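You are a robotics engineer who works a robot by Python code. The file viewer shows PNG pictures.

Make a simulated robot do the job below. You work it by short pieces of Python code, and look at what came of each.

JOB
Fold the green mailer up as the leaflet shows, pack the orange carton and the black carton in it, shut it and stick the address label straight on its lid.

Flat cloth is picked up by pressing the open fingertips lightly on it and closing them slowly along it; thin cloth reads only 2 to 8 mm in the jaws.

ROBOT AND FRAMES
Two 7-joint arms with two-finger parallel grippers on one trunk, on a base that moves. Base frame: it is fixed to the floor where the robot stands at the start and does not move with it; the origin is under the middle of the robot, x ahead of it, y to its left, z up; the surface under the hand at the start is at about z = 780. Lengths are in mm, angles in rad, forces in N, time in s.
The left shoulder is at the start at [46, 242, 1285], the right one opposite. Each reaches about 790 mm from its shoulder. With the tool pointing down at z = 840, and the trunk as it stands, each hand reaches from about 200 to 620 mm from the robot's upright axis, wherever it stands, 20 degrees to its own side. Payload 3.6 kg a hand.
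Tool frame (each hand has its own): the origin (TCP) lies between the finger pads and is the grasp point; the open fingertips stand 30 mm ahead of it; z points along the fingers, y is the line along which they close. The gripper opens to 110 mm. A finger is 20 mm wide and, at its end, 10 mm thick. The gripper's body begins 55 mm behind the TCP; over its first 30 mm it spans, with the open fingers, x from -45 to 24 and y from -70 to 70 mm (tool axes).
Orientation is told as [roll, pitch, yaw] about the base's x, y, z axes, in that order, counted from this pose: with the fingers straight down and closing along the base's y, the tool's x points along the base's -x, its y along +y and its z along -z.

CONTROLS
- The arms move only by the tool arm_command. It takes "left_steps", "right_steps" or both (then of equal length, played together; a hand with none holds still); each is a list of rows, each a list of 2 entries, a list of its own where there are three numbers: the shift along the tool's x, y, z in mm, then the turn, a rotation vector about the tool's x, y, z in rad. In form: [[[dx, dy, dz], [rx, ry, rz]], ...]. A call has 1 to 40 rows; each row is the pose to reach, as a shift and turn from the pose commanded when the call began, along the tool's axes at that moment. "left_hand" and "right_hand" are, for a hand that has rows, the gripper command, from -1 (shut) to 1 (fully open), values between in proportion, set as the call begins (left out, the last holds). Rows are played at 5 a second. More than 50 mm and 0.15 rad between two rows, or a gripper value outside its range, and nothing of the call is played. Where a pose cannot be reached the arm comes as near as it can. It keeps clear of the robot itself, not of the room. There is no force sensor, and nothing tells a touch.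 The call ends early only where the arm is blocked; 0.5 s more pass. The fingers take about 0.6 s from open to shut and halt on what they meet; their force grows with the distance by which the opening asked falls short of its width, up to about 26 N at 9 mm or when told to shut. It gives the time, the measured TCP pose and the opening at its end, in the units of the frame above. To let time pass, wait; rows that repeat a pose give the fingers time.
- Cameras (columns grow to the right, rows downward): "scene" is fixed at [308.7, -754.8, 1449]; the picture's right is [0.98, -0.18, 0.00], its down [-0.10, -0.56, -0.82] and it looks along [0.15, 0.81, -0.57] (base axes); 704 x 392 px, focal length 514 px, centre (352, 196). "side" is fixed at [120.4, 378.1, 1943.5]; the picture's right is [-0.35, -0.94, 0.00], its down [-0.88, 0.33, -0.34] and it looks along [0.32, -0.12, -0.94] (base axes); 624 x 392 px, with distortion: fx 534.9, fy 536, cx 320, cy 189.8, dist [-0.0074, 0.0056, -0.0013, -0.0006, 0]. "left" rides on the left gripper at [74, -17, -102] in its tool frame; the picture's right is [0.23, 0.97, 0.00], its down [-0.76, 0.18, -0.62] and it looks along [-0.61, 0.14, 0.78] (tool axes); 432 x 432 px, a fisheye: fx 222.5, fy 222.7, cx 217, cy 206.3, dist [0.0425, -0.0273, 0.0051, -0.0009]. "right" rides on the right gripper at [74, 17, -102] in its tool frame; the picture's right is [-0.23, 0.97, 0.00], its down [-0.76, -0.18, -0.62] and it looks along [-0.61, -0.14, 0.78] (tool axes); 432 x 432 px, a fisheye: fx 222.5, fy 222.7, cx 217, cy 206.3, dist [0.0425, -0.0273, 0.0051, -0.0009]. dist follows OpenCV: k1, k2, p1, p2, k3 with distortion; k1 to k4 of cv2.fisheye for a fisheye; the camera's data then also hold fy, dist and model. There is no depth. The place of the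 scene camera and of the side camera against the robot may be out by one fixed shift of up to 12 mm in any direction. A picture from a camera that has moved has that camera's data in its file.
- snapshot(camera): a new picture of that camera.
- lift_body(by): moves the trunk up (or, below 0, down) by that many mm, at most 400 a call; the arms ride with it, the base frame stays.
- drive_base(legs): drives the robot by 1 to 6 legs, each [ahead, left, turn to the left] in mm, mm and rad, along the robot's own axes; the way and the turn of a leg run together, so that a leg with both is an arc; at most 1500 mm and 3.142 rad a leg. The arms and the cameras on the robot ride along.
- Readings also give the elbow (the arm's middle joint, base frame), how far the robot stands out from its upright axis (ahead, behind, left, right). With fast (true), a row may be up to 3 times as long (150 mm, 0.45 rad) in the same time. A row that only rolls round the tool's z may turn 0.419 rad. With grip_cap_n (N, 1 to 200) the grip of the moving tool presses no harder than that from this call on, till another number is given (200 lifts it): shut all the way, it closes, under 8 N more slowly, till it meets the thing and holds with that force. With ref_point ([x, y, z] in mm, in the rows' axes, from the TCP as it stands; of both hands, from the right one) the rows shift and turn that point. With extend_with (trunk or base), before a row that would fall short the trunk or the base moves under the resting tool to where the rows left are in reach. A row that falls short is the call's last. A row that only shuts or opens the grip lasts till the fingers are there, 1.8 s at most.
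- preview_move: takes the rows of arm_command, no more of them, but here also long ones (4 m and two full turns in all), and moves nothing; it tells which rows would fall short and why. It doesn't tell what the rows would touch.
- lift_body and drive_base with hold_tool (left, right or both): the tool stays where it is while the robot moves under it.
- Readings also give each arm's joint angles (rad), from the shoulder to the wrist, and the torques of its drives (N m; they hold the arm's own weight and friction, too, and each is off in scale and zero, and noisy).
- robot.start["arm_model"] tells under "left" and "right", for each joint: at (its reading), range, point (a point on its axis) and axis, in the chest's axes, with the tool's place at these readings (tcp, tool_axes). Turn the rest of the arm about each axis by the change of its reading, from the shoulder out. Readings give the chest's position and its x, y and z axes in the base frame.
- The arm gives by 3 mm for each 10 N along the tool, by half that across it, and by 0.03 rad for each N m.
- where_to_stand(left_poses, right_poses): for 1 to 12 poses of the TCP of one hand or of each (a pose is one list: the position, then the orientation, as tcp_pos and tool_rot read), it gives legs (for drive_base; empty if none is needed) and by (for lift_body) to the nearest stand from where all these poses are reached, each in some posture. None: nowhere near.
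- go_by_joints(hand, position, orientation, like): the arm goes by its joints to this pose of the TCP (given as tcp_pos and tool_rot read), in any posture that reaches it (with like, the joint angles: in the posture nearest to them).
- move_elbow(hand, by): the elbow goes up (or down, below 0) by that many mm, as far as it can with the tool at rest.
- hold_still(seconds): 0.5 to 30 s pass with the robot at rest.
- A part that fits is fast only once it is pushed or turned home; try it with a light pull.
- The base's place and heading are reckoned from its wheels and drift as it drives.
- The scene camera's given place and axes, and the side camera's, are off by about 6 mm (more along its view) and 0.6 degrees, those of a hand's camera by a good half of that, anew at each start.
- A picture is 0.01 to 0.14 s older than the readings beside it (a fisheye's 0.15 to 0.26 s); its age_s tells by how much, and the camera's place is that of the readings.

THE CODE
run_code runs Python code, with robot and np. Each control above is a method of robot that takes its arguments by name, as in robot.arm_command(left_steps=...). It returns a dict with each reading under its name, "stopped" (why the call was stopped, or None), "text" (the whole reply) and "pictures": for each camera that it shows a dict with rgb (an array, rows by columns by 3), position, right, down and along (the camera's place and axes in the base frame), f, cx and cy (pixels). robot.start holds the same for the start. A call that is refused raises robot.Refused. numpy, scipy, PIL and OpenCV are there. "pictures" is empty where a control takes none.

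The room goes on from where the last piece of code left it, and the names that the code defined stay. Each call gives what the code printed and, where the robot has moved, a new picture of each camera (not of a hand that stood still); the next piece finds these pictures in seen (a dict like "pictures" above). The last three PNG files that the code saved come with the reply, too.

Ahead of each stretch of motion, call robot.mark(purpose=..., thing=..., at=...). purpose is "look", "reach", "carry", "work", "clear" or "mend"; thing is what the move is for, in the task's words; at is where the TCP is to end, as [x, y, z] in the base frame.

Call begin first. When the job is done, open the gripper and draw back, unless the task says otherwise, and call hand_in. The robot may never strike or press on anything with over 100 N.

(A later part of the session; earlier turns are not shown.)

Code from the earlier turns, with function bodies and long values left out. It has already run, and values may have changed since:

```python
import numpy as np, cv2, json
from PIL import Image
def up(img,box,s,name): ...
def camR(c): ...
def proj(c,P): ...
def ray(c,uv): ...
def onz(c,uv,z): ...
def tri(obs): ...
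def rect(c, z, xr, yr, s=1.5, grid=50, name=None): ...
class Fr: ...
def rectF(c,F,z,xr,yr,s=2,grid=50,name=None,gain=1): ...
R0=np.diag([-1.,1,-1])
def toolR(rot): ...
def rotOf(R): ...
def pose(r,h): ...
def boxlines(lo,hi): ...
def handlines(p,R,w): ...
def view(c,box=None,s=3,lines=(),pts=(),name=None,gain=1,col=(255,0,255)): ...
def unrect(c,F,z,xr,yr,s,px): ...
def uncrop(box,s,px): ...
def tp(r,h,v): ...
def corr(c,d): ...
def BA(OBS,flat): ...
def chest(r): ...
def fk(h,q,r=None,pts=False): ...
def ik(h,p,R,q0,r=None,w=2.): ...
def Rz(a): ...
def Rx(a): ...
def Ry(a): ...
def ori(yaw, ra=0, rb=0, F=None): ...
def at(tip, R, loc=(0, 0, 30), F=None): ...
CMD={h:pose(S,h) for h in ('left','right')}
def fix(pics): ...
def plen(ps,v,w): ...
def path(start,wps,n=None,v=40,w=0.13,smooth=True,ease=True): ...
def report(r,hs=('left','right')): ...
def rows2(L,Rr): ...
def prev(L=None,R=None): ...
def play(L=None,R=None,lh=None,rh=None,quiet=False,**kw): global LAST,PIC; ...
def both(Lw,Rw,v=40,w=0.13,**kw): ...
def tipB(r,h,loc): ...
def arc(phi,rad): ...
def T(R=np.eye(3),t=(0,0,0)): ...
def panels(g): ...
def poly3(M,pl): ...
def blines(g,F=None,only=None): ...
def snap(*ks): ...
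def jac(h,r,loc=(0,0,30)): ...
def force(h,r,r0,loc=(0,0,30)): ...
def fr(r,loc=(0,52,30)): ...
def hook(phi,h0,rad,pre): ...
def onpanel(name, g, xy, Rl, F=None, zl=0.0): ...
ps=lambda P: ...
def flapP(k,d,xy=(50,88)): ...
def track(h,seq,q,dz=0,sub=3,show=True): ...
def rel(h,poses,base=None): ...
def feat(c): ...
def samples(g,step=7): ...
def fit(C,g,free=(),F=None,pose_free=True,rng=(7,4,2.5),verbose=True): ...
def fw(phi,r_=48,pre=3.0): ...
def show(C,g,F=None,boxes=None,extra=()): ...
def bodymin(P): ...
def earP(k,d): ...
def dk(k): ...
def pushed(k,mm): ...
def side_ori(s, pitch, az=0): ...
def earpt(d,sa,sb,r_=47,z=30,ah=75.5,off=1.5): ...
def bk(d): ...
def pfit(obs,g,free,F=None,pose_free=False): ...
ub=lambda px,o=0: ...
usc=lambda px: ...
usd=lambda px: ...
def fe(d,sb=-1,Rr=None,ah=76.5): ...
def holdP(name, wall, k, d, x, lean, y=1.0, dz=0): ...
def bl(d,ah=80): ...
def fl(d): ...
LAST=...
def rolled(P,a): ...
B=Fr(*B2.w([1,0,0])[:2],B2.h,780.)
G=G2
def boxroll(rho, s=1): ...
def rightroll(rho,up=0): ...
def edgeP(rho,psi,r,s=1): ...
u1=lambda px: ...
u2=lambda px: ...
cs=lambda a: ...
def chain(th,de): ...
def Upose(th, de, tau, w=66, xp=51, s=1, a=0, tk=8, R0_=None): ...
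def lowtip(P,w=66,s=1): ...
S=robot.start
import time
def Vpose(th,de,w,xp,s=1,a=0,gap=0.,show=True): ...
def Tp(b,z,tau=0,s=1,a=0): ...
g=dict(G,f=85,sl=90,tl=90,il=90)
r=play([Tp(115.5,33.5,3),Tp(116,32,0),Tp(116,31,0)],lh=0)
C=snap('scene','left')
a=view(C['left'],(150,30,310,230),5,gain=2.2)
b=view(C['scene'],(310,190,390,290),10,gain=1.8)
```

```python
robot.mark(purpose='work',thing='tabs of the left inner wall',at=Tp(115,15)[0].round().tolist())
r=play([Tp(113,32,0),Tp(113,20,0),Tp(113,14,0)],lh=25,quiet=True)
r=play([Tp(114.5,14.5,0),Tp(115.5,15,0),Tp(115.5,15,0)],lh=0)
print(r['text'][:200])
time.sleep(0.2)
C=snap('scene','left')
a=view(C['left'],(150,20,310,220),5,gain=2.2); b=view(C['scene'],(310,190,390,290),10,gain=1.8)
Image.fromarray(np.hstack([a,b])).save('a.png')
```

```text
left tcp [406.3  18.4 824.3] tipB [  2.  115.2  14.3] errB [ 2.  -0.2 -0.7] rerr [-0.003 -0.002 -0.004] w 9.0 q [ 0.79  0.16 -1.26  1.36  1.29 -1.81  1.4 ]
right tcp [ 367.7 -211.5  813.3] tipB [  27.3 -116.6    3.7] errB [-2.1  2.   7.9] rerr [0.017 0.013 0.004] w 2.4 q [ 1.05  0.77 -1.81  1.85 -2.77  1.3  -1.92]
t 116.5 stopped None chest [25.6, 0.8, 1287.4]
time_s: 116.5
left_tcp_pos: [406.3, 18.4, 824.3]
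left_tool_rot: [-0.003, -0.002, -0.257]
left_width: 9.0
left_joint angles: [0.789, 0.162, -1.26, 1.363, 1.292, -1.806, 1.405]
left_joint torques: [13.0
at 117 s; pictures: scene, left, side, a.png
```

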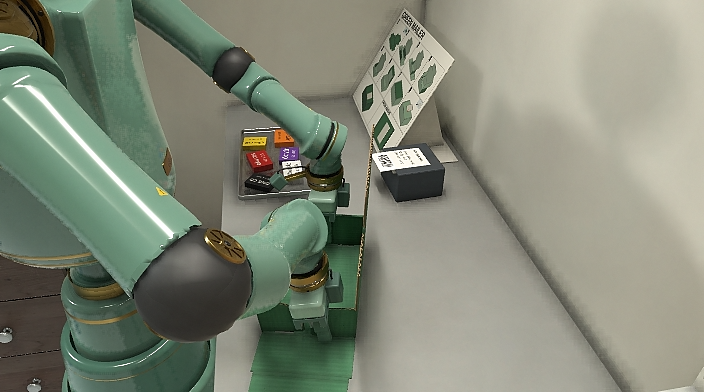

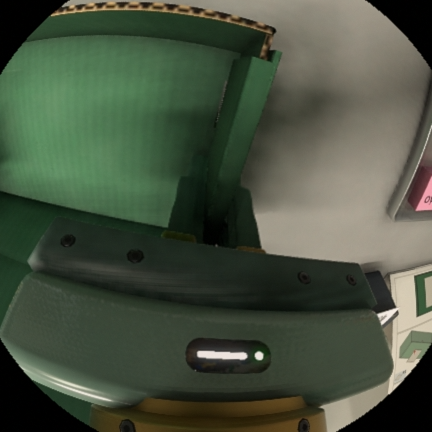

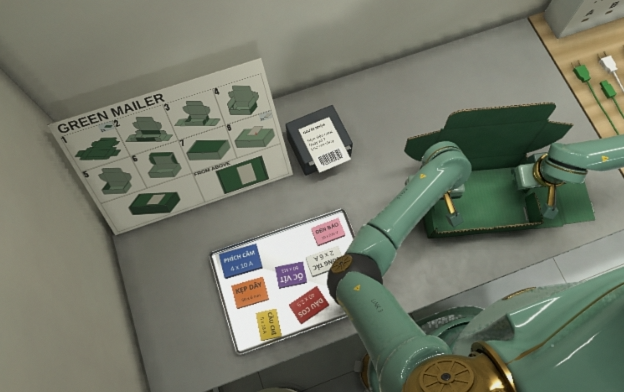

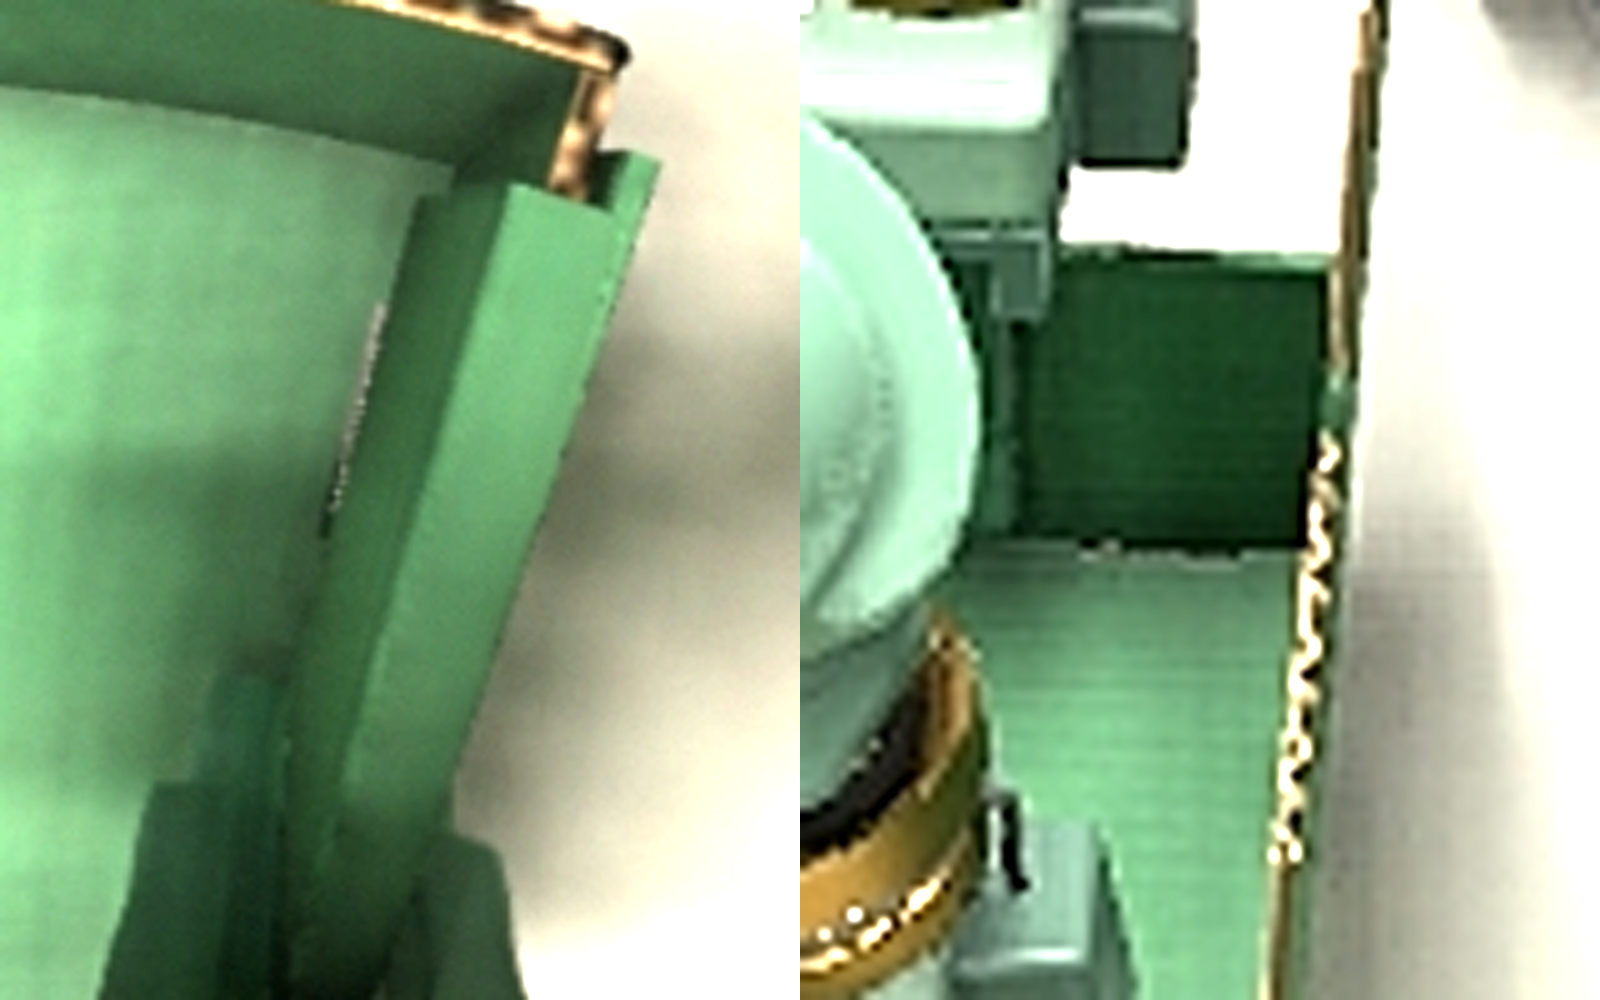

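```python
r0=LAST; C0=C
r=play([Tp(116,10,0),Tp(116,4,0),Tp(116,-1,0),Tp(116,-1,0)],lh=0,grip_cap_n=7)
print(r['text'][:200], force('left',r,r0))
time.sleep(0.2)
C=snap('scene','left')
a=view(C['left'],(150,10,310,210),5,gain=2.2); b=view(C['scene'],(310,190,390,290),10,gain=1.8)
Image.fromarray(np.hstack([a,b])).save('a.png')
```

```text
left tcp [407.2  17.8 812.9] tipB [  3.1 114.8   2.9] errB [ 3.  -1.   3.9] rerr [-0.005 -0.005 -0.006] w 9.4 q [ 0.78  0.15 -1.26  1.32  1.26 -1.76  1.37]
right tcp [ 367.7 -211.5  813.3] tipB [  27.4 -116.6    3.7] errB [-2.1  2.   7.9] rerr [0.017 0.012 0.004] w 2.4 q [ 1.05  0.77 -1.81  1.84 -2.77  1.3  -1.92]
t 117.5 stopped None chest [25.1, 1.0, 1287.4]
time_s: 117.5
left_tcp_pos: [407.2, 17.8, 812.9]
left_tool_rot: [-0.005, -0.005, -0.259]
left_width: 9.4
left_joint angles: [0.778, 0.152, -1.264, 1.323, 1.26, -1.765, 1.368]
left_joint torques: [8.66 (array([  0.4,  -1.6, -11.1]), array([-0.37,  0.64,  0.21,  0.53, -0.02,  0.04, -0.02]))
at 117 s; pictures: scene, left, side, a.png
```

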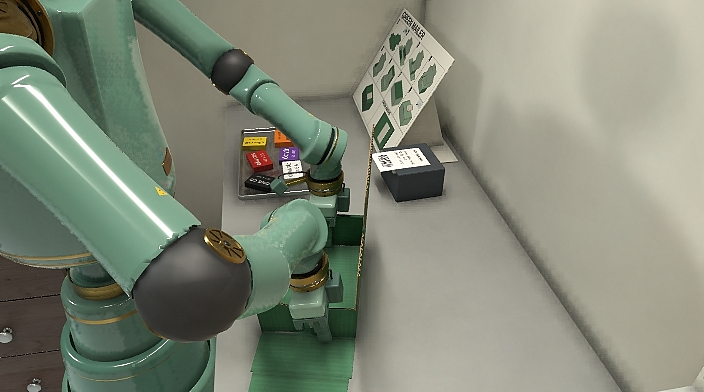

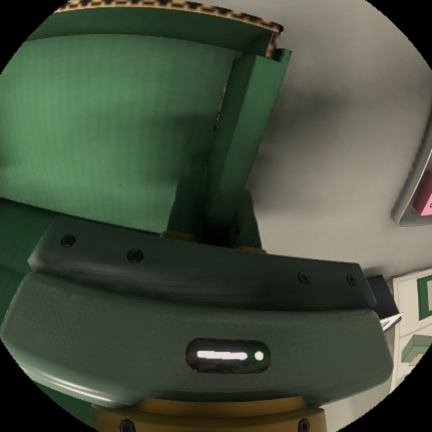

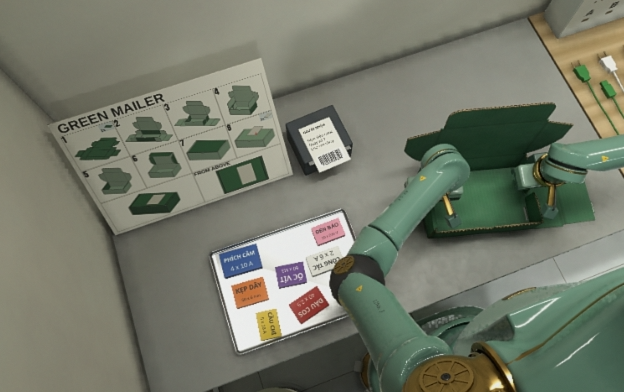

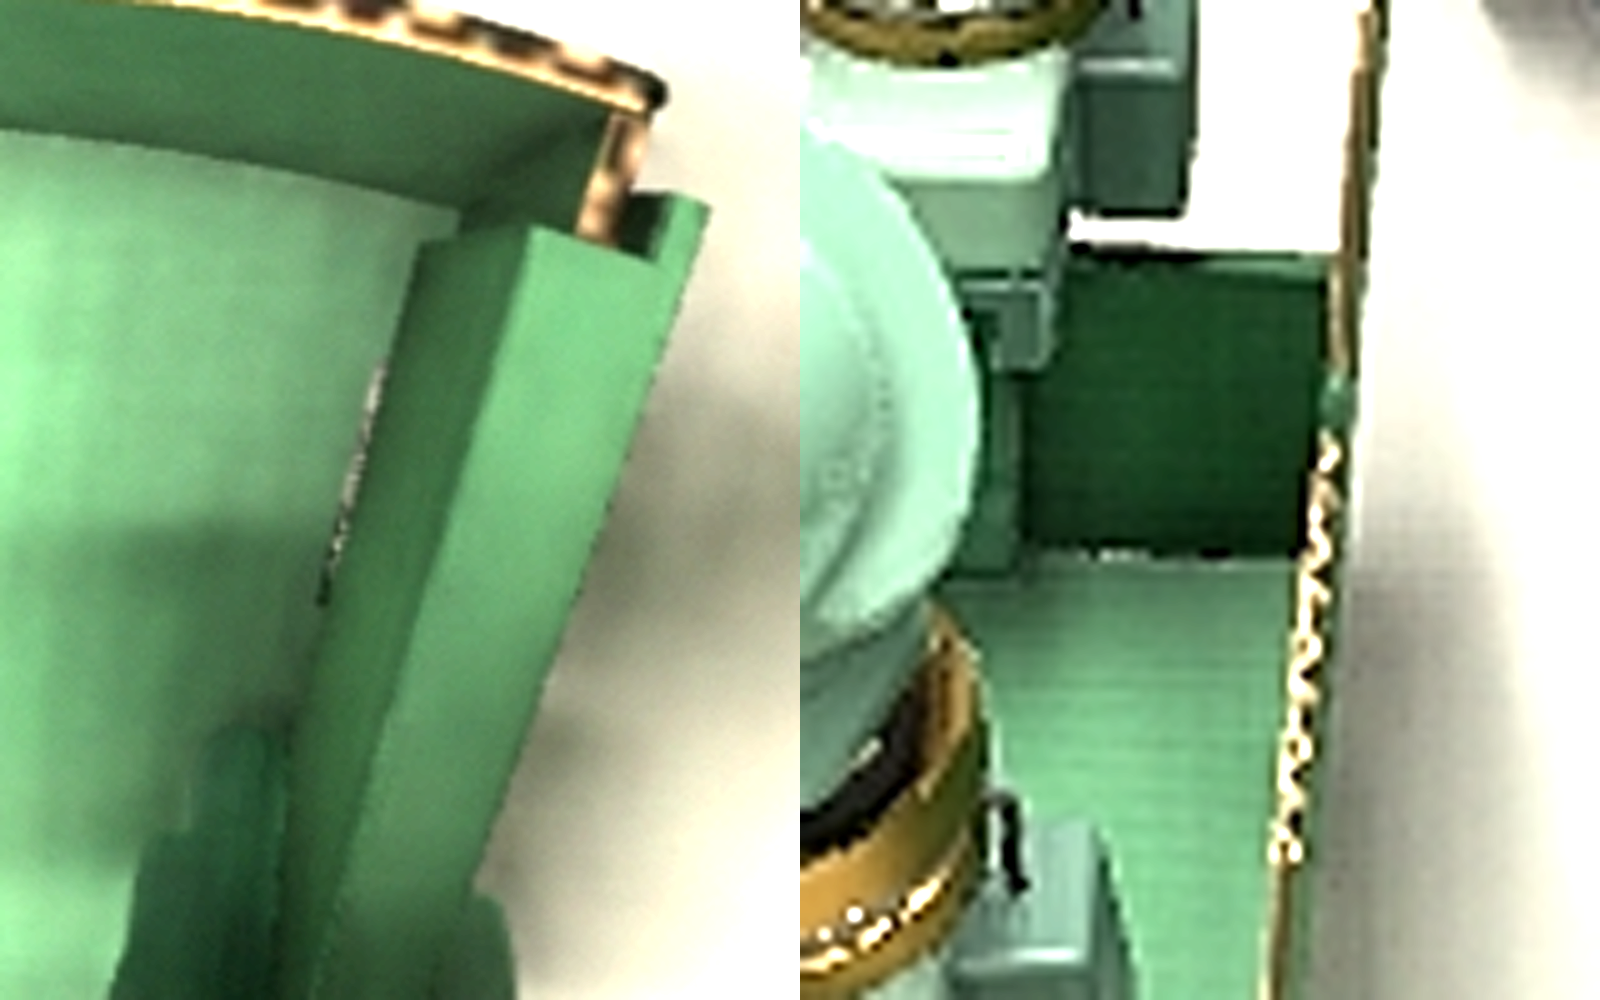

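```python
B=Fr(*B.w([0,1.0,0])[:2],B.h,780.)
G.update(sl=90,tl=90,il=90,f=84.5,k=86)
def earP(e,x=52,y=32,w=44,lean=12,back=0,k=86):
    M=panels(dict(G,k=k,ekr=e))['ekr'][0]; sg=np.sign(panels({})['ekr'][1][3][1])
    return at((M@[x,sg*y,-1.2-back,1])[:3],ori(0,0,-lean),(-10,-w/2,30))
print((B.R.T@ori(0,0,-12)).round(2)); print((B.R.T@CMD['right'][1]).round(2))
for e in (80,90,120,157): P=earP(e); print(e,B.l(P[0]+P[1]@[-10,-22,30]).round(1),B.l(P[0]).round(1))
Wr=[earP(88,x=48,y=15),earP(100),earP(115),earP(130),earP(145),earP(157)]
R1=path(CMD['right'],Wr,v=22); prev(None,R1)
q=np.array(LAST['right_joint angles'])
o=track('right',Wr,q)
# right wall, mirrored
def rollP(P,rho,s):
    p,R=P; Q=B.R@Rx(s*rho)@B.R.T; c=B.w([0,-s*118.7,0]); return c+Q@(p-c),Q@R
def Epose(th,de,tau,w=66,up=14,s=-1,a=0,out=0):
    h0,h1,h2,ph=chain(th,de); p=h2+69*cs(ph)+out*cs(-tau)
    return at([a,s*p[0],p[1]],ori(0,-s*tau),(0,-s*(w/2+9.5),30-up))
TEST=[at([0,-150,110],ori(0,0,-5)),rollP(Epose(0,0,30,out=10),10,-1),Epose(14,39,20),Upose(25,73,25,s=-1),Upose(28,82,40,s=-1),Upose(33,89,54,s=-1),Upose(41,93,59,s=-1),Vpose(58,84,56,46,s=-1),Vpose(72,82,56,46,s=-1),Upose(88,93,18,56,47,s=-1),Upose(89,110,6,56,50,s=-1),Tp(114.5,12,0,s=-1)]
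o=track('right',[Wr[-1]]+TEST,o[-1][0])
```

```text
[[-0.98 -0.    0.21]
 [ 0.    1.    0.  ]
 [-0.21  0.   -0.98]]
[[-0.98 -0.04  0.18]
 [-0.04  1.   -0.01]
 [-0.18 -0.01 -0.98]]
80 [  25.9 -124.7   37.3] [   9.8 -102.7   64.5]
90 [  24.9 -115.7   37.3] [  8.8 -93.7  64.6]
120 [ 31.2 -89.5  36.9] [ 15.2 -67.5  64.2]
157 [ 55.4 -67.1  35.2] [ 39.3 -45.1  62.5]
preview: every row is in reach
    [ 1.1   0.72 -1.85  1.91 -2.85  1.4  -1.8 ] 0.0 elb [ 259. -426. 1146.] wr [ 325. -177. 1013.]
    [ 1.13  0.7  -1.85  1.95 -2.84  1.45 -1.79] 0.0 elb [ 266. -422. 1153.] wr [ 325. -166. 1030.]
    [ 1.14  0.66 -1.85  1.92 -2.83  1.46 -1.8 ] 0.0 elb [ 273. -411. 1150.] wr [ 332. -154. 1030.]
    [ 1.14  0.62 -1.83  1.88 -2.81  1.46 -1.81] 0.0 elb [ 279. -401. 1149.] wr [ 342. -145. 1030.]
    [ 1.15  0.59 -1.82  1.83 -2.78  1.45 -1.83] 0.0 elb [ 284. -393. 1148.] wr [ 354. -138. 1029.]
    [ 1.15  0.57 -1.81  1.79 -2.76  1.44 -1.85] 0.0 elb [ 287. -388. 1148.] wr [ 364. -135. 1028.]
(58, 84, 56, 46) U [118.4  98.2] Lf [150.4  52.2] r 60.2 tau 55.1 n 51.5
(72, 82, 56, 46) U [95.9 97. ] Lf [137.5  59.6] r 61.1 tau 42.0 n 51.2
    [ 1.15  0.57 -1.81  1.79 -2.76  1.44 -1.85] 0.0 elb [ 287. -388. 1148.] wr [ 364. -135. 1028.]
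    [ 1.28  0.99 -1.81  2.2  -2.6   1.51 -1.99] 0.0 elb [ 226. -487. 1209.] wr [ 320. -232. 1109.]
    [ 1.03  1.42 -1.82  1.83 -1.71  0.65 -2.8 ] 0.1 elb [ 104. -546. 1235.] wr [ 281. -458. 1024.]
    [ 1.06  1.39 -1.81  1.92 -1.87  0.7  -2.62] 0.0 elb [ 112. -544. 1233.] wr [ 289. -425. 1037.]
    [ 1.09  1.36 -1.77  2.02 -1.89  0.72 -2.51] 0.0 elb [ 122. -541. 1231.] wr [ 298. -390. 1059.]
    [ 0.32  1.31 -0.98  1.89 -1.5   0.68 -2.99] 2.5 elb [  87. -537. 1187.] wr [ 291. -415. 1021.]
    [-0.02  1.15 -0.6   1.88 -1.57  0.71 -2.99] 34.9 elb [  58. -520. 1141.] wr [ 280. -399. 1000.]
    [-0.03  1.09 -0.58  1.88 -1.57  0.7  -2.99] 42.8 elb [  55. -511. 1125.] wr [ 280. -386.  992.]
    [ 0.06  1.09 -0.66  1.89 -1.57  0.72 -2.99] 23.1 elb [  68. -511. 1126.] wr [ 291. -376.  999.]
    [ 0.26  1.1  -0.82  1.94 -1.87  0.82 -2.73] 0.0 elb [  95. -510. 1129.] wr [ 310. -347. 1022.]
    [ 0.56  0.91 -1.05  2.03 -2.57  1.4  -2.34] 0.0 elb [ 157. -473. 1105.] wr [ 335. -249. 1059.]
    [ 0.7   0.8  -1.2   1.98 -2.76  1.66 -2.31] 0.0 elb [ 194. -447. 1099.] wr [ 347. -204. 1058.]
    [ 0.68  0.76 -1.27  1.85 -2.83  1.65 -2.32] 0.0 elb [ 193. -436. 1087.] wr [ 347. -203. 1012.]
at 117 s; pictures: scene, side
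```

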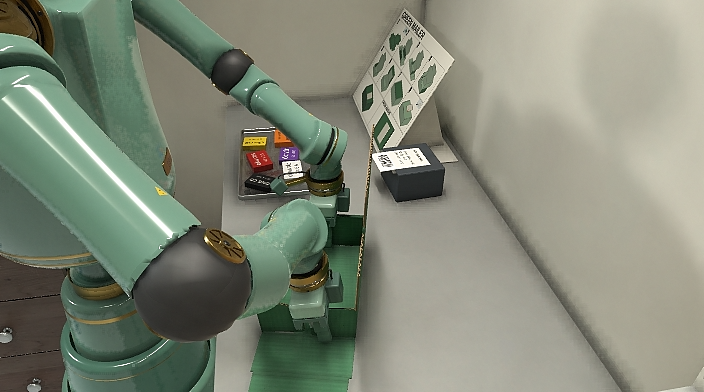

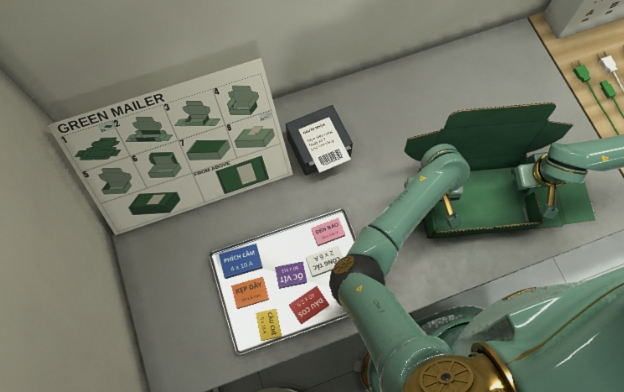

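```python
Bold=B
def rightseq():
    return [at([0,-150,125],ori(0,10,0)),rollP(Epose(0,0,30,out=10),10,-1),Epose(14,39,20),Upose(25,73,25,s=-1),Upose(28,82,40,s=-1),Upose(33,89,54,s=-1),Upose(41,93,59,s=-1),Vpose(58,84,56,46,s=-1,show=False),Vpose(72,82,56,46,s=-1,show=False),Upose(88,93,18,56,47,s=-1),Upose(89,110,6,56,50,s=-1),Tp(114.5,12,0,s=-1)]
q0=track('right',Wr,np.array(LAST['right_joint angles']),show=False)[-1][0]
for c in [(440,-85,0),(460,-85,0),(460,-85,6)]:
    B=Fr(c[0],c[1],np.radians(c[2]),780.); sq=rightseq(); B=Bold
    print(c); o=track('right',[Wr[-1]]+sq,q0); prev(None,Wr+sq)
B=Bold
```

```text
(440, -85, 0)
    [ 1.15  0.57 -1.81  1.79 -2.76  1.44 -1.85] 0.0 elb [ 287. -388. 1148.] wr [ 364. -135. 1028.]
    [ 1.32  0.91 -1.66  1.76 -2.1   1.34 -2.66] 0.0 elb [ 249. -470. 1213.] wr [ 440. -273. 1122.]
    [ 1.4   1.05 -2.1   1.46 -1.57  0.78 -2.99] 34.7 elb [ 215. -500. 1228.] wr [ 417. -429. 1032.]
    [ 1.41  1.03 -2.06  1.5  -1.57  0.83 -2.99] 22.3 elb [ 221. -496. 1229.] wr [ 425. -408. 1043.]
    [ 1.35  1.04 -1.9   1.58 -1.57  0.91 -2.99] 14.4 elb [ 219. -496. 1223.] wr [ 430. -380. 1063.]
    [ 1.03  1.07 -1.53  1.6  -1.57  0.87 -2.99] 45.2 elb [ 190. -502. 1185.] wr [ 412. -382. 1042.]
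    [ 0.73  1.03 -1.19  1.6  -1.57  0.86 -2.99] 73.5 elb [ 167. -496. 1147.] wr [ 398. -376. 1021.]
    [ 0.64  0.99 -1.09  1.61 -1.57  0.87 -2.99] 80.0 elb [ 161. -489. 1131.] wr [ 395. -366. 1014.]
    [ 0.72  0.98 -1.16  1.62 -1.57  0.88 -2.99] 61.9 elb [ 173. -487. 1136.] wr [ 403. -352. 1022.]
    [ 0.97  0.95 -1.44  1.59 -1.57  0.9  -2.99] 23.3 elb [ 209. -479. 1159.] wr [ 424. -330. 1035.]
    [ 1.24  0.78 -1.73  1.63 -1.97  1.06 -2.6 ] 0.0 elb [ 266. -442. 1185.] wr [ 440. -248. 1059.]
    [ 1.31  0.66 -1.84  1.62 -2.16  1.21 -2.44] 0.0 elb [ 292. -412. 1191.] wr [ 440. -201. 1058.]
    [ 1.25  0.59 -1.9   1.49 -2.23  1.2  -2.42] 0.0 elb [ 296. -394. 1171.] wr [ 440. -199. 1012.]
preview: right hand would fall short: row 8, 9, 10, 11, 12, 13, 14, 15, 16 (row 8: joint 7 at its end (1 is at the shoulder); short by 75.0 mm and 0.087 rad; another posture of the arm reaches the last pose; with extend_with the robot looks for a place from which the rows are in reach)
(460, -85, 0)
    [ 1.15  0.57 -1.81  1.79 -2.76  1.44 -1.85] 0.0 elb [ 287. -388. 1148.] wr [ 364. -135. 1028.]
    [ 1.32  0.87 -1.64  1.67 -2.08  1.36 -2.72] 0.0 elb [ 258. -461. 1212.] wr [ 460. -273. 1122.]
    [ 1.39  1.01 -2.07  1.4  -1.57  0.8  -2.99] 39.3 elb [ 225. -492. 1224.] wr [ 433. -425. 1033.]
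    [ 1.4   0.99 -2.03  1.44 -1.57  0.85 -2.99] 27.0 elb [ 231. -488. 1225.] wr [ 440. -404. 1044.]
    [ 1.35  0.99 -1.88  1.52 -1.57  0.93 -2.99] 19.1 elb [ 229. -488. 1221.] wr [ 446. -376. 1065.]
    [ 1.05  1.03 -1.54  1.54 -1.57  0.89 -2.99] 49.1 elb [ 201. -494. 1182.] wr [ 428. -379. 1043.]
    [ 0.77  1.   -1.21  1.55 -1.57  0.88 -2.99] 76.8 elb [ 178. -489. 1145.] wr [ 414. -374. 1023.]
    [ 0.69  0.96 -1.1   1.55 -1.57  0.88 -2.99] 83.1 elb [ 173. -482. 1129.] wr [ 411. -364. 1015.]
    [ 0.76  0.95 -1.18  1.56 -1.57  0.9  -2.99] 65.4 elb [ 185. -479. 1135.] wr [ 419. -350. 1024.]
    [ 1.    0.91 -1.45  1.53 -1.57  0.92 -2.99] 27.8 elb [ 220. -470. 1159.] wr [ 440. -327. 1037.]
    [ 1.26  0.74 -1.75  1.54 -1.9   1.06 -2.67] 0.0 elb [ 276. -431. 1187.] wr [ 460. -248. 1059.]
    [ 1.33  0.62 -1.86  1.53 -2.09  1.19 -2.49] 0.0 elb [ 301. -401. 1194.] wr [ 460. -201. 1058.]
    [ 1.27  0.55 -1.92  1.4  -2.16  1.17 -2.48] 0.0 elb [ 304. -382. 1174.] wr [ 460. -199. 1012.]
preview: right hand would fall short: row 8, 9, 10, 11, 12, 13, 14, 15, 16 (row 8: joint 7 at its end (1 is at the shoulder); short by 88.0 mm and 0.087 rad; another posture of the arm reaches the last pose; with extend_with the robot looks for a place from which the rows are in reach)
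(460, -85, 6)
    [ 1.15  0.57 -1.81  1.79 -2.76  1.44 -1.85] 0.0 elb [ 287. -388. 1148.] wr [ 364. -135. 1028.]
    [ 1.34  0.82 -1.65  1.58 -2.04  1.38 -2.88] 0.0 elb [ 269. -450. 1212.] wr [ 480. -272. 1122.]
    [ 1.45  0.92 -2.15  1.34 -1.57  0.77 -2.99] 57.5 elb [ 249. -474. 1229.] wr [ 454. -409. 1036.]
    [ 1.46  0.9  -2.12  1.39 -1.57  0.82 -2.99] 45.1 elb [ 253. -471. 1231.] wr [ 460. -388. 1047.]
    [ 1.43  0.92 -1.98  1.48 -1.57  0.9  -2.99] 37.1 elb [ 250. -474. 1230.] wr [ 462. -361. 1069.]
    [ 1.18  0.97 -1.67  1.5  -1.57  0.88 -2.99] 66.8 elb [ 224. -483. 1192.] wr [ 446. -365. 1049.]
    [ 0.91  0.96 -1.35  1.5  -1.57  0.89 -2.99] 93.9 elb [ 201. -482. 1155.] wr [ 433. -362. 1030.]
    [ 0.82  0.93 -1.23  1.51 -1.57  0.9  -2.99] 99.7 elb [ 194. -476. 1139.] wr [ 430. -354. 1023.]
    [ 0.89  0.92 -1.3   1.52 -1.57  0.91 -2.99] 82.1 elb [ 206. -473. 1145.] wr [ 436. -339. 1032.]
    [ 1.1   0.87 -1.56  1.51 -1.57  0.92 -2.99] 44.6 elb [ 238. -462. 1170.] wr [ 453. -314. 1045.]
    [ 1.37  0.68 -1.9   1.46 -1.72  1.   -2.83] 0.0 elb [ 294. -417. 1205.] wr [ 477. -247. 1059.]
    [ 1.44  0.56 -2.01  1.47 -1.93  1.09 -2.6 ] 0.0 elb [ 316. -386. 1215.] wr [ 472. -201. 1058.]
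    [ 1.36  0.49 -2.07  1.34 -1.99  1.06 -2.58] 0.0 elb [ 319. -366. 1192.] wr [ 472. -199. 1012.]
preview: right hand would fall short: row 8, 9, 10, 11, 12, 13, 14, 15, 16 (row 8: joint 7 at its end (1 is at the shoulder); short by 130.0 mm and 0.122 rad; another posture of the arm reaches the last pose; with extend_with the robot looks for a place from which the rows are in reach)
at 117 s; pictures: scene, side
```

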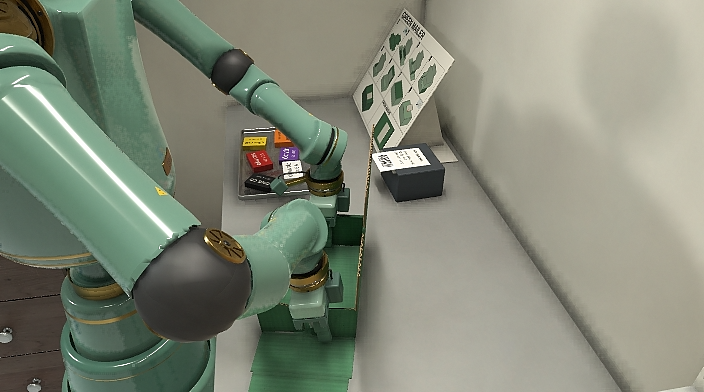

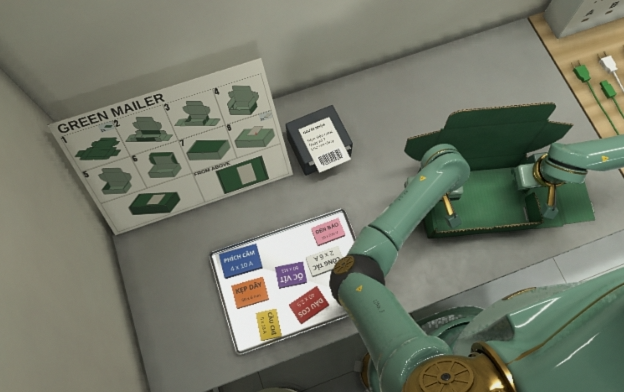

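```python
print(S['arm_model']['right'])
rng=np.random.default_rng(0)
def sols(h,P,n=40,dz=0):
    rr={'chest position':[27,0,1286+dz],'chest axes':S['chest axes']}; lim=np.array(S['arm_model'][h]['range']); out=[]
    for i in range(n):
        q=np.r_[0.9,0.8,-1.2,1.7,rng.uniform(-2.8,2.8),rng.uniform(-2.5,2.5),rng.uniform(-2.9,2.9)]
        q,e=ik(h,*P,q,rr)
        if e<0.5 and not any(np.abs(q-x).max()<0.7 for x in out): out.append(q)
    return out
sq=rightseq()
for q in sols('right',sq[1]):
    o=track('right',sq[1:],q,show=False); print(q.round(2),'->',o[5][0].round(2),'->',o[-1][0].round(2),max(e for _,e in o).round(1))
```

```text
{'at': [1.83155, 0.28362, -1.8696, 1.68494, -1.87326, 1.56032, -2.24798], 'range': [[-1.15192, 2.96706], [-0.40143, 2.56563], [-2.56563, 2.56563], [0.03491, 2.51327], [-2.86234, 2.86234], [-2.86234, 2.86234], [-3.00197, 3.00197]], 'point': [[19.4, -173.9, 0.2], [19.4, -241.9, 0.2], [106.2, -268.1, 23.4], [318.5, -302.5, 71.3], [367.4, -220.6, 55.4], [411.7, -35.8, 8.0], [415.7, -35.8, -46.8]], 'axis': [[0.0, -1.0, -0.0002], [0.2583, 0.0002, -0.9661], [0.9275, -0.2799, 0.2479], [-0.1672, 0.2825, 0.9446], [0.2265, 0.9434, -0.2421], [-0.6367, 0.5424, -0.548], [0.0729, 0.0001, -0.9973]], 'slides': [False, False, False, False, False, False, False], 'tcp': [425.6, -35.8, -181.5], 'tool_axes': [[-0.9973, -0.0004, -0.0729], [-0.0004, 1.0, 0.0], [0.0729, 0.0001, -0.9973]]}
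[ 1.03  1.42 -1.83  1.83 -1.71  0.65 -2.8 ] -> [-0.03  1.09 -0.58  1.88 -1.57  0.7  -2.99] -> [ 0.68  0.76 -1.27  1.85 -2.83  1.65 -2.32] 42.8
[ 0.8   1.42 -1.56  1.83  1.75 -0.7   0.69] -> [ 0.39  1.19 -1.16  1.67  2.77 -0.7  -0.28] -> [ 1.    0.78 -1.69  1.85  1.33 -1.4   1.89] 0.1
[ 1.65  1.33 -2.56  1.83 -1.51  0.47 -2.79] -> [-0.03  1.09 -0.58  1.88 -1.57  0.7  -2.99] -> [ 0.68  0.76 -1.27  1.85 -2.83  1.65 -2.32] 42.8
[-0.07  0.21  0.55  1.83  2.85  2.39  2.12] -> [ 0.1  -0.11  0.75  1.67  2.85  2.73  1.73] -> [ 0.04 -0.32  0.15  1.85  2.06  2.19  2.4 ] 0.0
[-0.28  0.73  0.16  1.83 -2.58  1.7   2.9 ] -> [-0.15  0.36  0.24  1.67 -2.28  1.81  2.58] -> [ 0.23  0.55 -0.44  1.67 -2.85  1.89  2.99] 86.2
at 117 s; pictures: none, as the robot has not moved
```

```python
Bn=Fr(450,-70,0.,780.)
B=Bn; sq=rightseq(); PRE=rollP(Epose(0,0,30,out=22),10,-1); PRE=(PRE[0]+[0,0,25],PRE[1]); B=Bold
rr={'chest position':[27,0,1286],'chest axes':S['chest axes']}
qn,e=ik('right',*PRE,np.array([0.9,1.1,-1.5,1.6,1.9,-0.7,0.5]),rr); print(qn.round(2),e,PRE[0])
o=track('right',[PRE]+sq[1:],qn)
OUT=at([-10,-190,150],ori(0,-12,-5))
o2=track('right',[Wr[-1],earP(100,y=70),OUT],q0)
qa=o2[-1][0]
for t in np.linspace(0,1,11):
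    p,R,pts=fk('right',qa+(qn-qa)*t,rr,True); print(round(t,1),'tip',Bn.l(p+R@[0,0,30]).round(0),'cam',Bn.l(p+R@[74,17,-102]).round(0),'wr',Bn.l(pts[5]).round(0),'z',R[:,2].round(2))
```

```text
[ 1.06  1.04 -1.5   1.27  2.13 -1.2   0.39] 0.03477441398527144 [ 450.    -394.448  866.289]
    [ 1.06  1.04 -1.5   1.27  2.13 -1.2   0.39] 0.0 elb [ 200. -497. 1186.] wr [ 450. -459. 1045.]
    [ 1.03  1.   -1.5   1.24  2.11 -1.15  0.37] 0.0 elb [ 206. -488. 1175.] wr [ 450. -448. 1024.]
    [ 1.07  1.   -1.53  1.36  2.04 -1.13  0.51] 0.0 elb [ 209. -488. 1180.] wr [ 450. -414. 1037.]
    [ 1.1   0.99 -1.52  1.48  2.06 -1.13  0.62] 0.0 elb [ 214. -487. 1185.] wr [ 450. -378. 1059.]
    [ 0.94  0.95 -1.38  1.32  2.38 -1.13  0.28] 0.0 elb [ 206. -480. 1158.] wr [ 450. -406. 1020.]
    [ 0.82  0.86 -1.25  1.12  2.67 -1.26  0.05] 0.0 elb [ 206. -459. 1125.] wr [ 450. -420.  974.]
    [ 0.78  0.81 -1.22  1.07  2.74 -1.3  -0.  ] 0.0 elb [ 208. -448. 1113.] wr [ 450. -412.  958.]
    [ 0.83  0.84 -1.27  1.22  2.61 -1.17  0.1 ] 0.0 elb [ 209. -457. 1124.] wr [ 450. -385.  981.]
    [ 0.97  0.87 -1.43  1.44  2.25 -1.    0.43] 0.0 elb [ 224. -462. 1150.] wr [ 450. -334. 1022.]
    [ 1.2   0.73 -1.66  1.59  1.74 -1.11  1.13] 0.0 elb [ 272. -429. 1174.] wr [ 450. -233. 1059.]
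    [ 1.26  0.62 -1.76  1.57  1.65 -1.27  1.38] 0.0 elb [ 296. -399. 1179.] wr [ 450. -186. 1058.]
    [ 1.2   0.55 -1.81  1.44  1.57 -1.26  1.37] 0.0 elb [ 297. -382. 1158.] wr [ 450. -185. 1012.]
    [ 1.15  0.57 -1.81  1.79 -2.76  1.44 -1.85] 0.0 elb [ 287. -388. 1148.] wr [ 364. -135. 1028.]
    [ 1.21  0.74 -1.84  2.05 -2.8   1.53 -1.82] 0.0 elb [ 271. -430. 1174.] wr [ 328. -167. 1068.]
    [ 1.46  0.99 -1.91  2.29 -2.63  1.8  -2.04] 0.0 elb [ 236. -487. 1239.] wr [ 312. -224. 1144.]
0.0 tip [-132. -203.  150.] cam [-202. -139.  269.] wr [-138. -154.  364.] z [ 0.03 -0.22 -0.97]
0.1 tip [-166. -151.  140.] cam [-186. -106.  284.] wr [-114. -166.  353.] z [-0.23  0.07 -0.97]
0.2 tip [-169.  -87.  159.] cam [-140.  -81.  308.] wr [ -91. -181.  342.] z [-0.35  0.43 -0.83]
0.3 tip [-126.  -36.  195.] cam [-68. -83. 327.] wr [ -71. -200.  331.] z [-0.25  0.74 -0.62]
0.4 tip [-42. -21. 227.] cam [  11. -123.  327.] wr [ -52. -220.  320.] z [ 0.04  0.9  -0.42]
0.5 tip [ 54. -57. 235.] cam [  69. -194.  300.] wr [ -35. -244.  310.] z [ 0.41  0.85 -0.34]
0.6 tip [ 127. -134.  211.] cam [  84. -274.  253.] wr [ -22. -269.  300.] z [ 0.68  0.61 -0.4 ]
0.7 tip [ 151. -224.  161.] cam [  56. -336.  204.] wr [ -11. -297.  290.] z [ 0.74  0.33 -0.59]
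0.8 tip [ 122. -295.  104.] cam [   3. -362.  171.] wr [  -4. -327.  281.] z [ 0.57  0.14 -0.81]
0.9 tip [  62. -324.   64.] cam [ -46. -359.  166.] wr [  -0. -358.  273.] z [ 0.28  0.15 -0.95]
1.0 tip [  -0. -314.   58.] cam [ -74. -343.  188.] wr [  -0. -389.  265.] z [ 0.    0.34 -0.94]
at 117 s; pictures: none, as the robot has not moved
```

```python
def handpts():
    P=[]
    for x in (-45,24):
        for y in (-60,60):
            for z in (-55,-110): P.append((x,y,z))
    P+=[(0,40,30),(0,-40,30),(95,17,-102),(74,40,-102),(74,-5,-102),(74,17,-125)]
    return np.array(P,float)
HP=handpts()
def sweep(h,qa,qb,F,n=11):
    for t in np.linspace(0,1,n):
        p,R,pts=fk(h,qa+(qb-qa)*t,rr,True); X=F.l(p+HP@R.T)
        print(round(t,1),'tip',F.l(p+R@[0,0,30]).round(0),'max b',X[:,1].max().round(0),'at a,z',X[X[:,1].argmax()][[0,2]].round(0),'min z',X[:,2].min().round(0),'z',R[:,2].round(2))
for tipp,R_ in [((-70,-300,125),Bn.R@Ry(-20)@Rx(15)@Rz(-15)@R0),((-50,-290,135),Bn.R@Ry(-30)@Rx(20)@Rz(-20)@R0)]:
    MID=at(tipp,R_,F=Bn)
    o3=track('right',[earP(100,y=70),at([15,-150,105],ori(0,0,-12)),MID],o2[1][0]); sweep('right',o3[-1][0],qn,Bn)
```

```text
[ 1.21  0.74 -1.84  2.05 -2.8   1.53 -1.82] 0.0 elb [ 271. -430. 1174.] wr [ 328. -167. 1068.]
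    [ 1.27  0.98 -1.85  2.22 -2.77  1.5  -1.9 ] 0.0 elb [ 226. -486. 1206.] wr [ 308. -229. 1100.]
    [ 1.25  1.48 -1.79  2.03 -2.07  0.71 -2.48] 0.0 elb [  95. -550. 1258.] wr [ 307. -427. 1105.]
0.0 tip [ -70. -300.  125.] max b -260.0 at a,z [-111.  215.] min z 112.0 z [ 0.33  0.26 -0.91]
0.1 tip [ -41. -264.  142.] max b -240.0 at a,z [-18. 165.] min z 118.0 z [ 0.39  0.45 -0.81]
0.2 tip [   4. -249.  166.] max b -240.0 at a,z [-83. 304.] min z 141.0 z [ 0.51  0.54 -0.67]
0.3 tip [  53. -261.  186.] max b -239.0 at a,z [ 24. 171.] min z 171.0 z [ 0.66  0.5  -0.55]
0.4 tip [  96. -295.  193.] max b -259.0 at a,z [ 80. 194.] min z 193.0 z [ 0.79  0.37 -0.49]
0.5 tip [ 122. -340.  182.] max b -283.0 at a,z [ 31. 219.] min z 165.0 z [ 0.84  0.18 -0.52]
0.6 tip [ 124. -382.  154.] max b -312.0 at a,z [ 31. 262.] min z 128.0 z [ 0.78 -0.   -0.62]
0.7 tip [ 105. -405.  116.] max b -345.0 at a,z [-26. 183.] min z 91.0 z [ 0.63 -0.1  -0.77]
0.8 tip [  70. -401.   80.] max b -320.0 at a,z [ -7. 192.] min z 64.0 z [ 0.42 -0.07 -0.91]
0.9 tip [  31. -368.   57.] max b -303.0 at a,z [ 29. 150.] min z 57.0 z [ 0.19  0.09 -0.98]
1.0 tip [  -0. -314.   58.] max b -277.0 at a,z [-0. 72.] min z 44.0 z [ 0.    0.34 -0.94]
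    [ 1.21  0.74 -1.84  2.05 -2.8   1.53 -1.82] 0.0 elb [ 271. -430. 1174.] wr [ 328. -167. 1068.]
    [ 1.27  0.98 -1.85  2.22 -2.77  1.5  -1.9 ] 0.0 elb [ 226. -486. 1206.] wr [ 308. -229. 1100.]
    [ 1.22  1.5  -1.81  2.02 -2.03  0.44 -2.38] 0.1 elb [  88. -551. 1258.] wr [ 297. -435. 1094.]
0.0 tip [ -50. -290.  135.] max b -255.0 at a,z [-45. 153.] min z 117.0 z [ 0.47  0.34 -0.81]
0.1 tip [ -18. -271.  152.] max b -251.0 at a,z [  3. 180.] min z 124.0 z [ 0.54  0.45 -0.71]
0.2 tip [  25. -271.  172.] max b -251.0 at a,z [-75. 300.] min z 144.0 z [ 0.65  0.47 -0.6 ]
0.3 tip [  68. -293.  186.] max b -268.0 at a,z [ 43. 169.] min z 169.0 z [ 0.77  0.39 -0.51]
0.4 tip [ 101. -331.  187.] max b -289.0 at a,z [ 23. 247.] min z 186.0 z [ 0.84  0.23 -0.49]
0.5 tip [ 117. -374.  172.] max b -305.0 at a,z [ 34. 205.] min z 157.0 z [ 0.84  0.05 -0.54]
0.6 tip [ 113. -409.  143.] max b -325.0 at a,z [ 30. 249.] min z 118.0 z [ 0.75 -0.1  -0.65]
0.7 tip [  91. -423.  106.] max b -354.0 at a,z [-33. 177.] min z 82.0 z [ 0.59 -0.16 -0.79]
0.8 tip [  58. -410.   73.] max b -325.0 at a,z [-13. 187.] min z 59.0 z [ 0.38 -0.1  -0.92]
0.9 tip [  25. -371.   54.] max b -305.0 at a,z [ 25. 146.] min z 54.0 z [ 0.17  0.08 -0.98]
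1.0 tip [  -0. -314.   58.] max b -277.0 at a,z [-0. 72.] min z 44.0 z [ 0.    0.34 -0.94]
at 117 s; pictures: none, as the robot has not moved
```

```python
PLh=Tp(113.8,2.0,0,a=2.5)
p,R=pose(LAST,'right')
robot.mark(purpose='work',thing='back-right ear of the mailer',at=earP(157)[0].round().tolist())
r=play([PLh],[(p+[0,0,2.0],R)],lh=0,grip_cap_n=200,quiet=True)
Wr=[earP(86,x=49,y=16),earP(100),earP(115),earP(130),earP(145),earP(157)]
R1=path(CMD['right'],Wr,v=20); print(len(R1))
r=play(None,R1,rh=44)
time.sleep(0.2)
C=snap('scene','side','right','left')
show(C,dict(G,ekr=157),B)
```

```text
6
left tcp [409.1  15.  813. ] tipB [  5.5 111.6   3. ] errB [ 3.  -2.1  1. ] rerr [-0.004 -0.     0.005] w 9.1 q [ 0.78  0.14 -1.26  1.3   1.26 -1.76  1.37]
right tcp [ 399.9 -144.1  842.5] tipB [ 42.8 -44.3  33.2] errB [-2.8  0.5  0. ] rerr [ 0.012 -0.002 -0.   ] w 44.3 q [ 1.14  0.58 -1.8   1.79 -2.77  1.43 -1.85]
t 119.9 stopped None chest [25.8, -1.1, 1288.3]
at 120 s; pictures: scene, right, left, side, a.png, b.png
```

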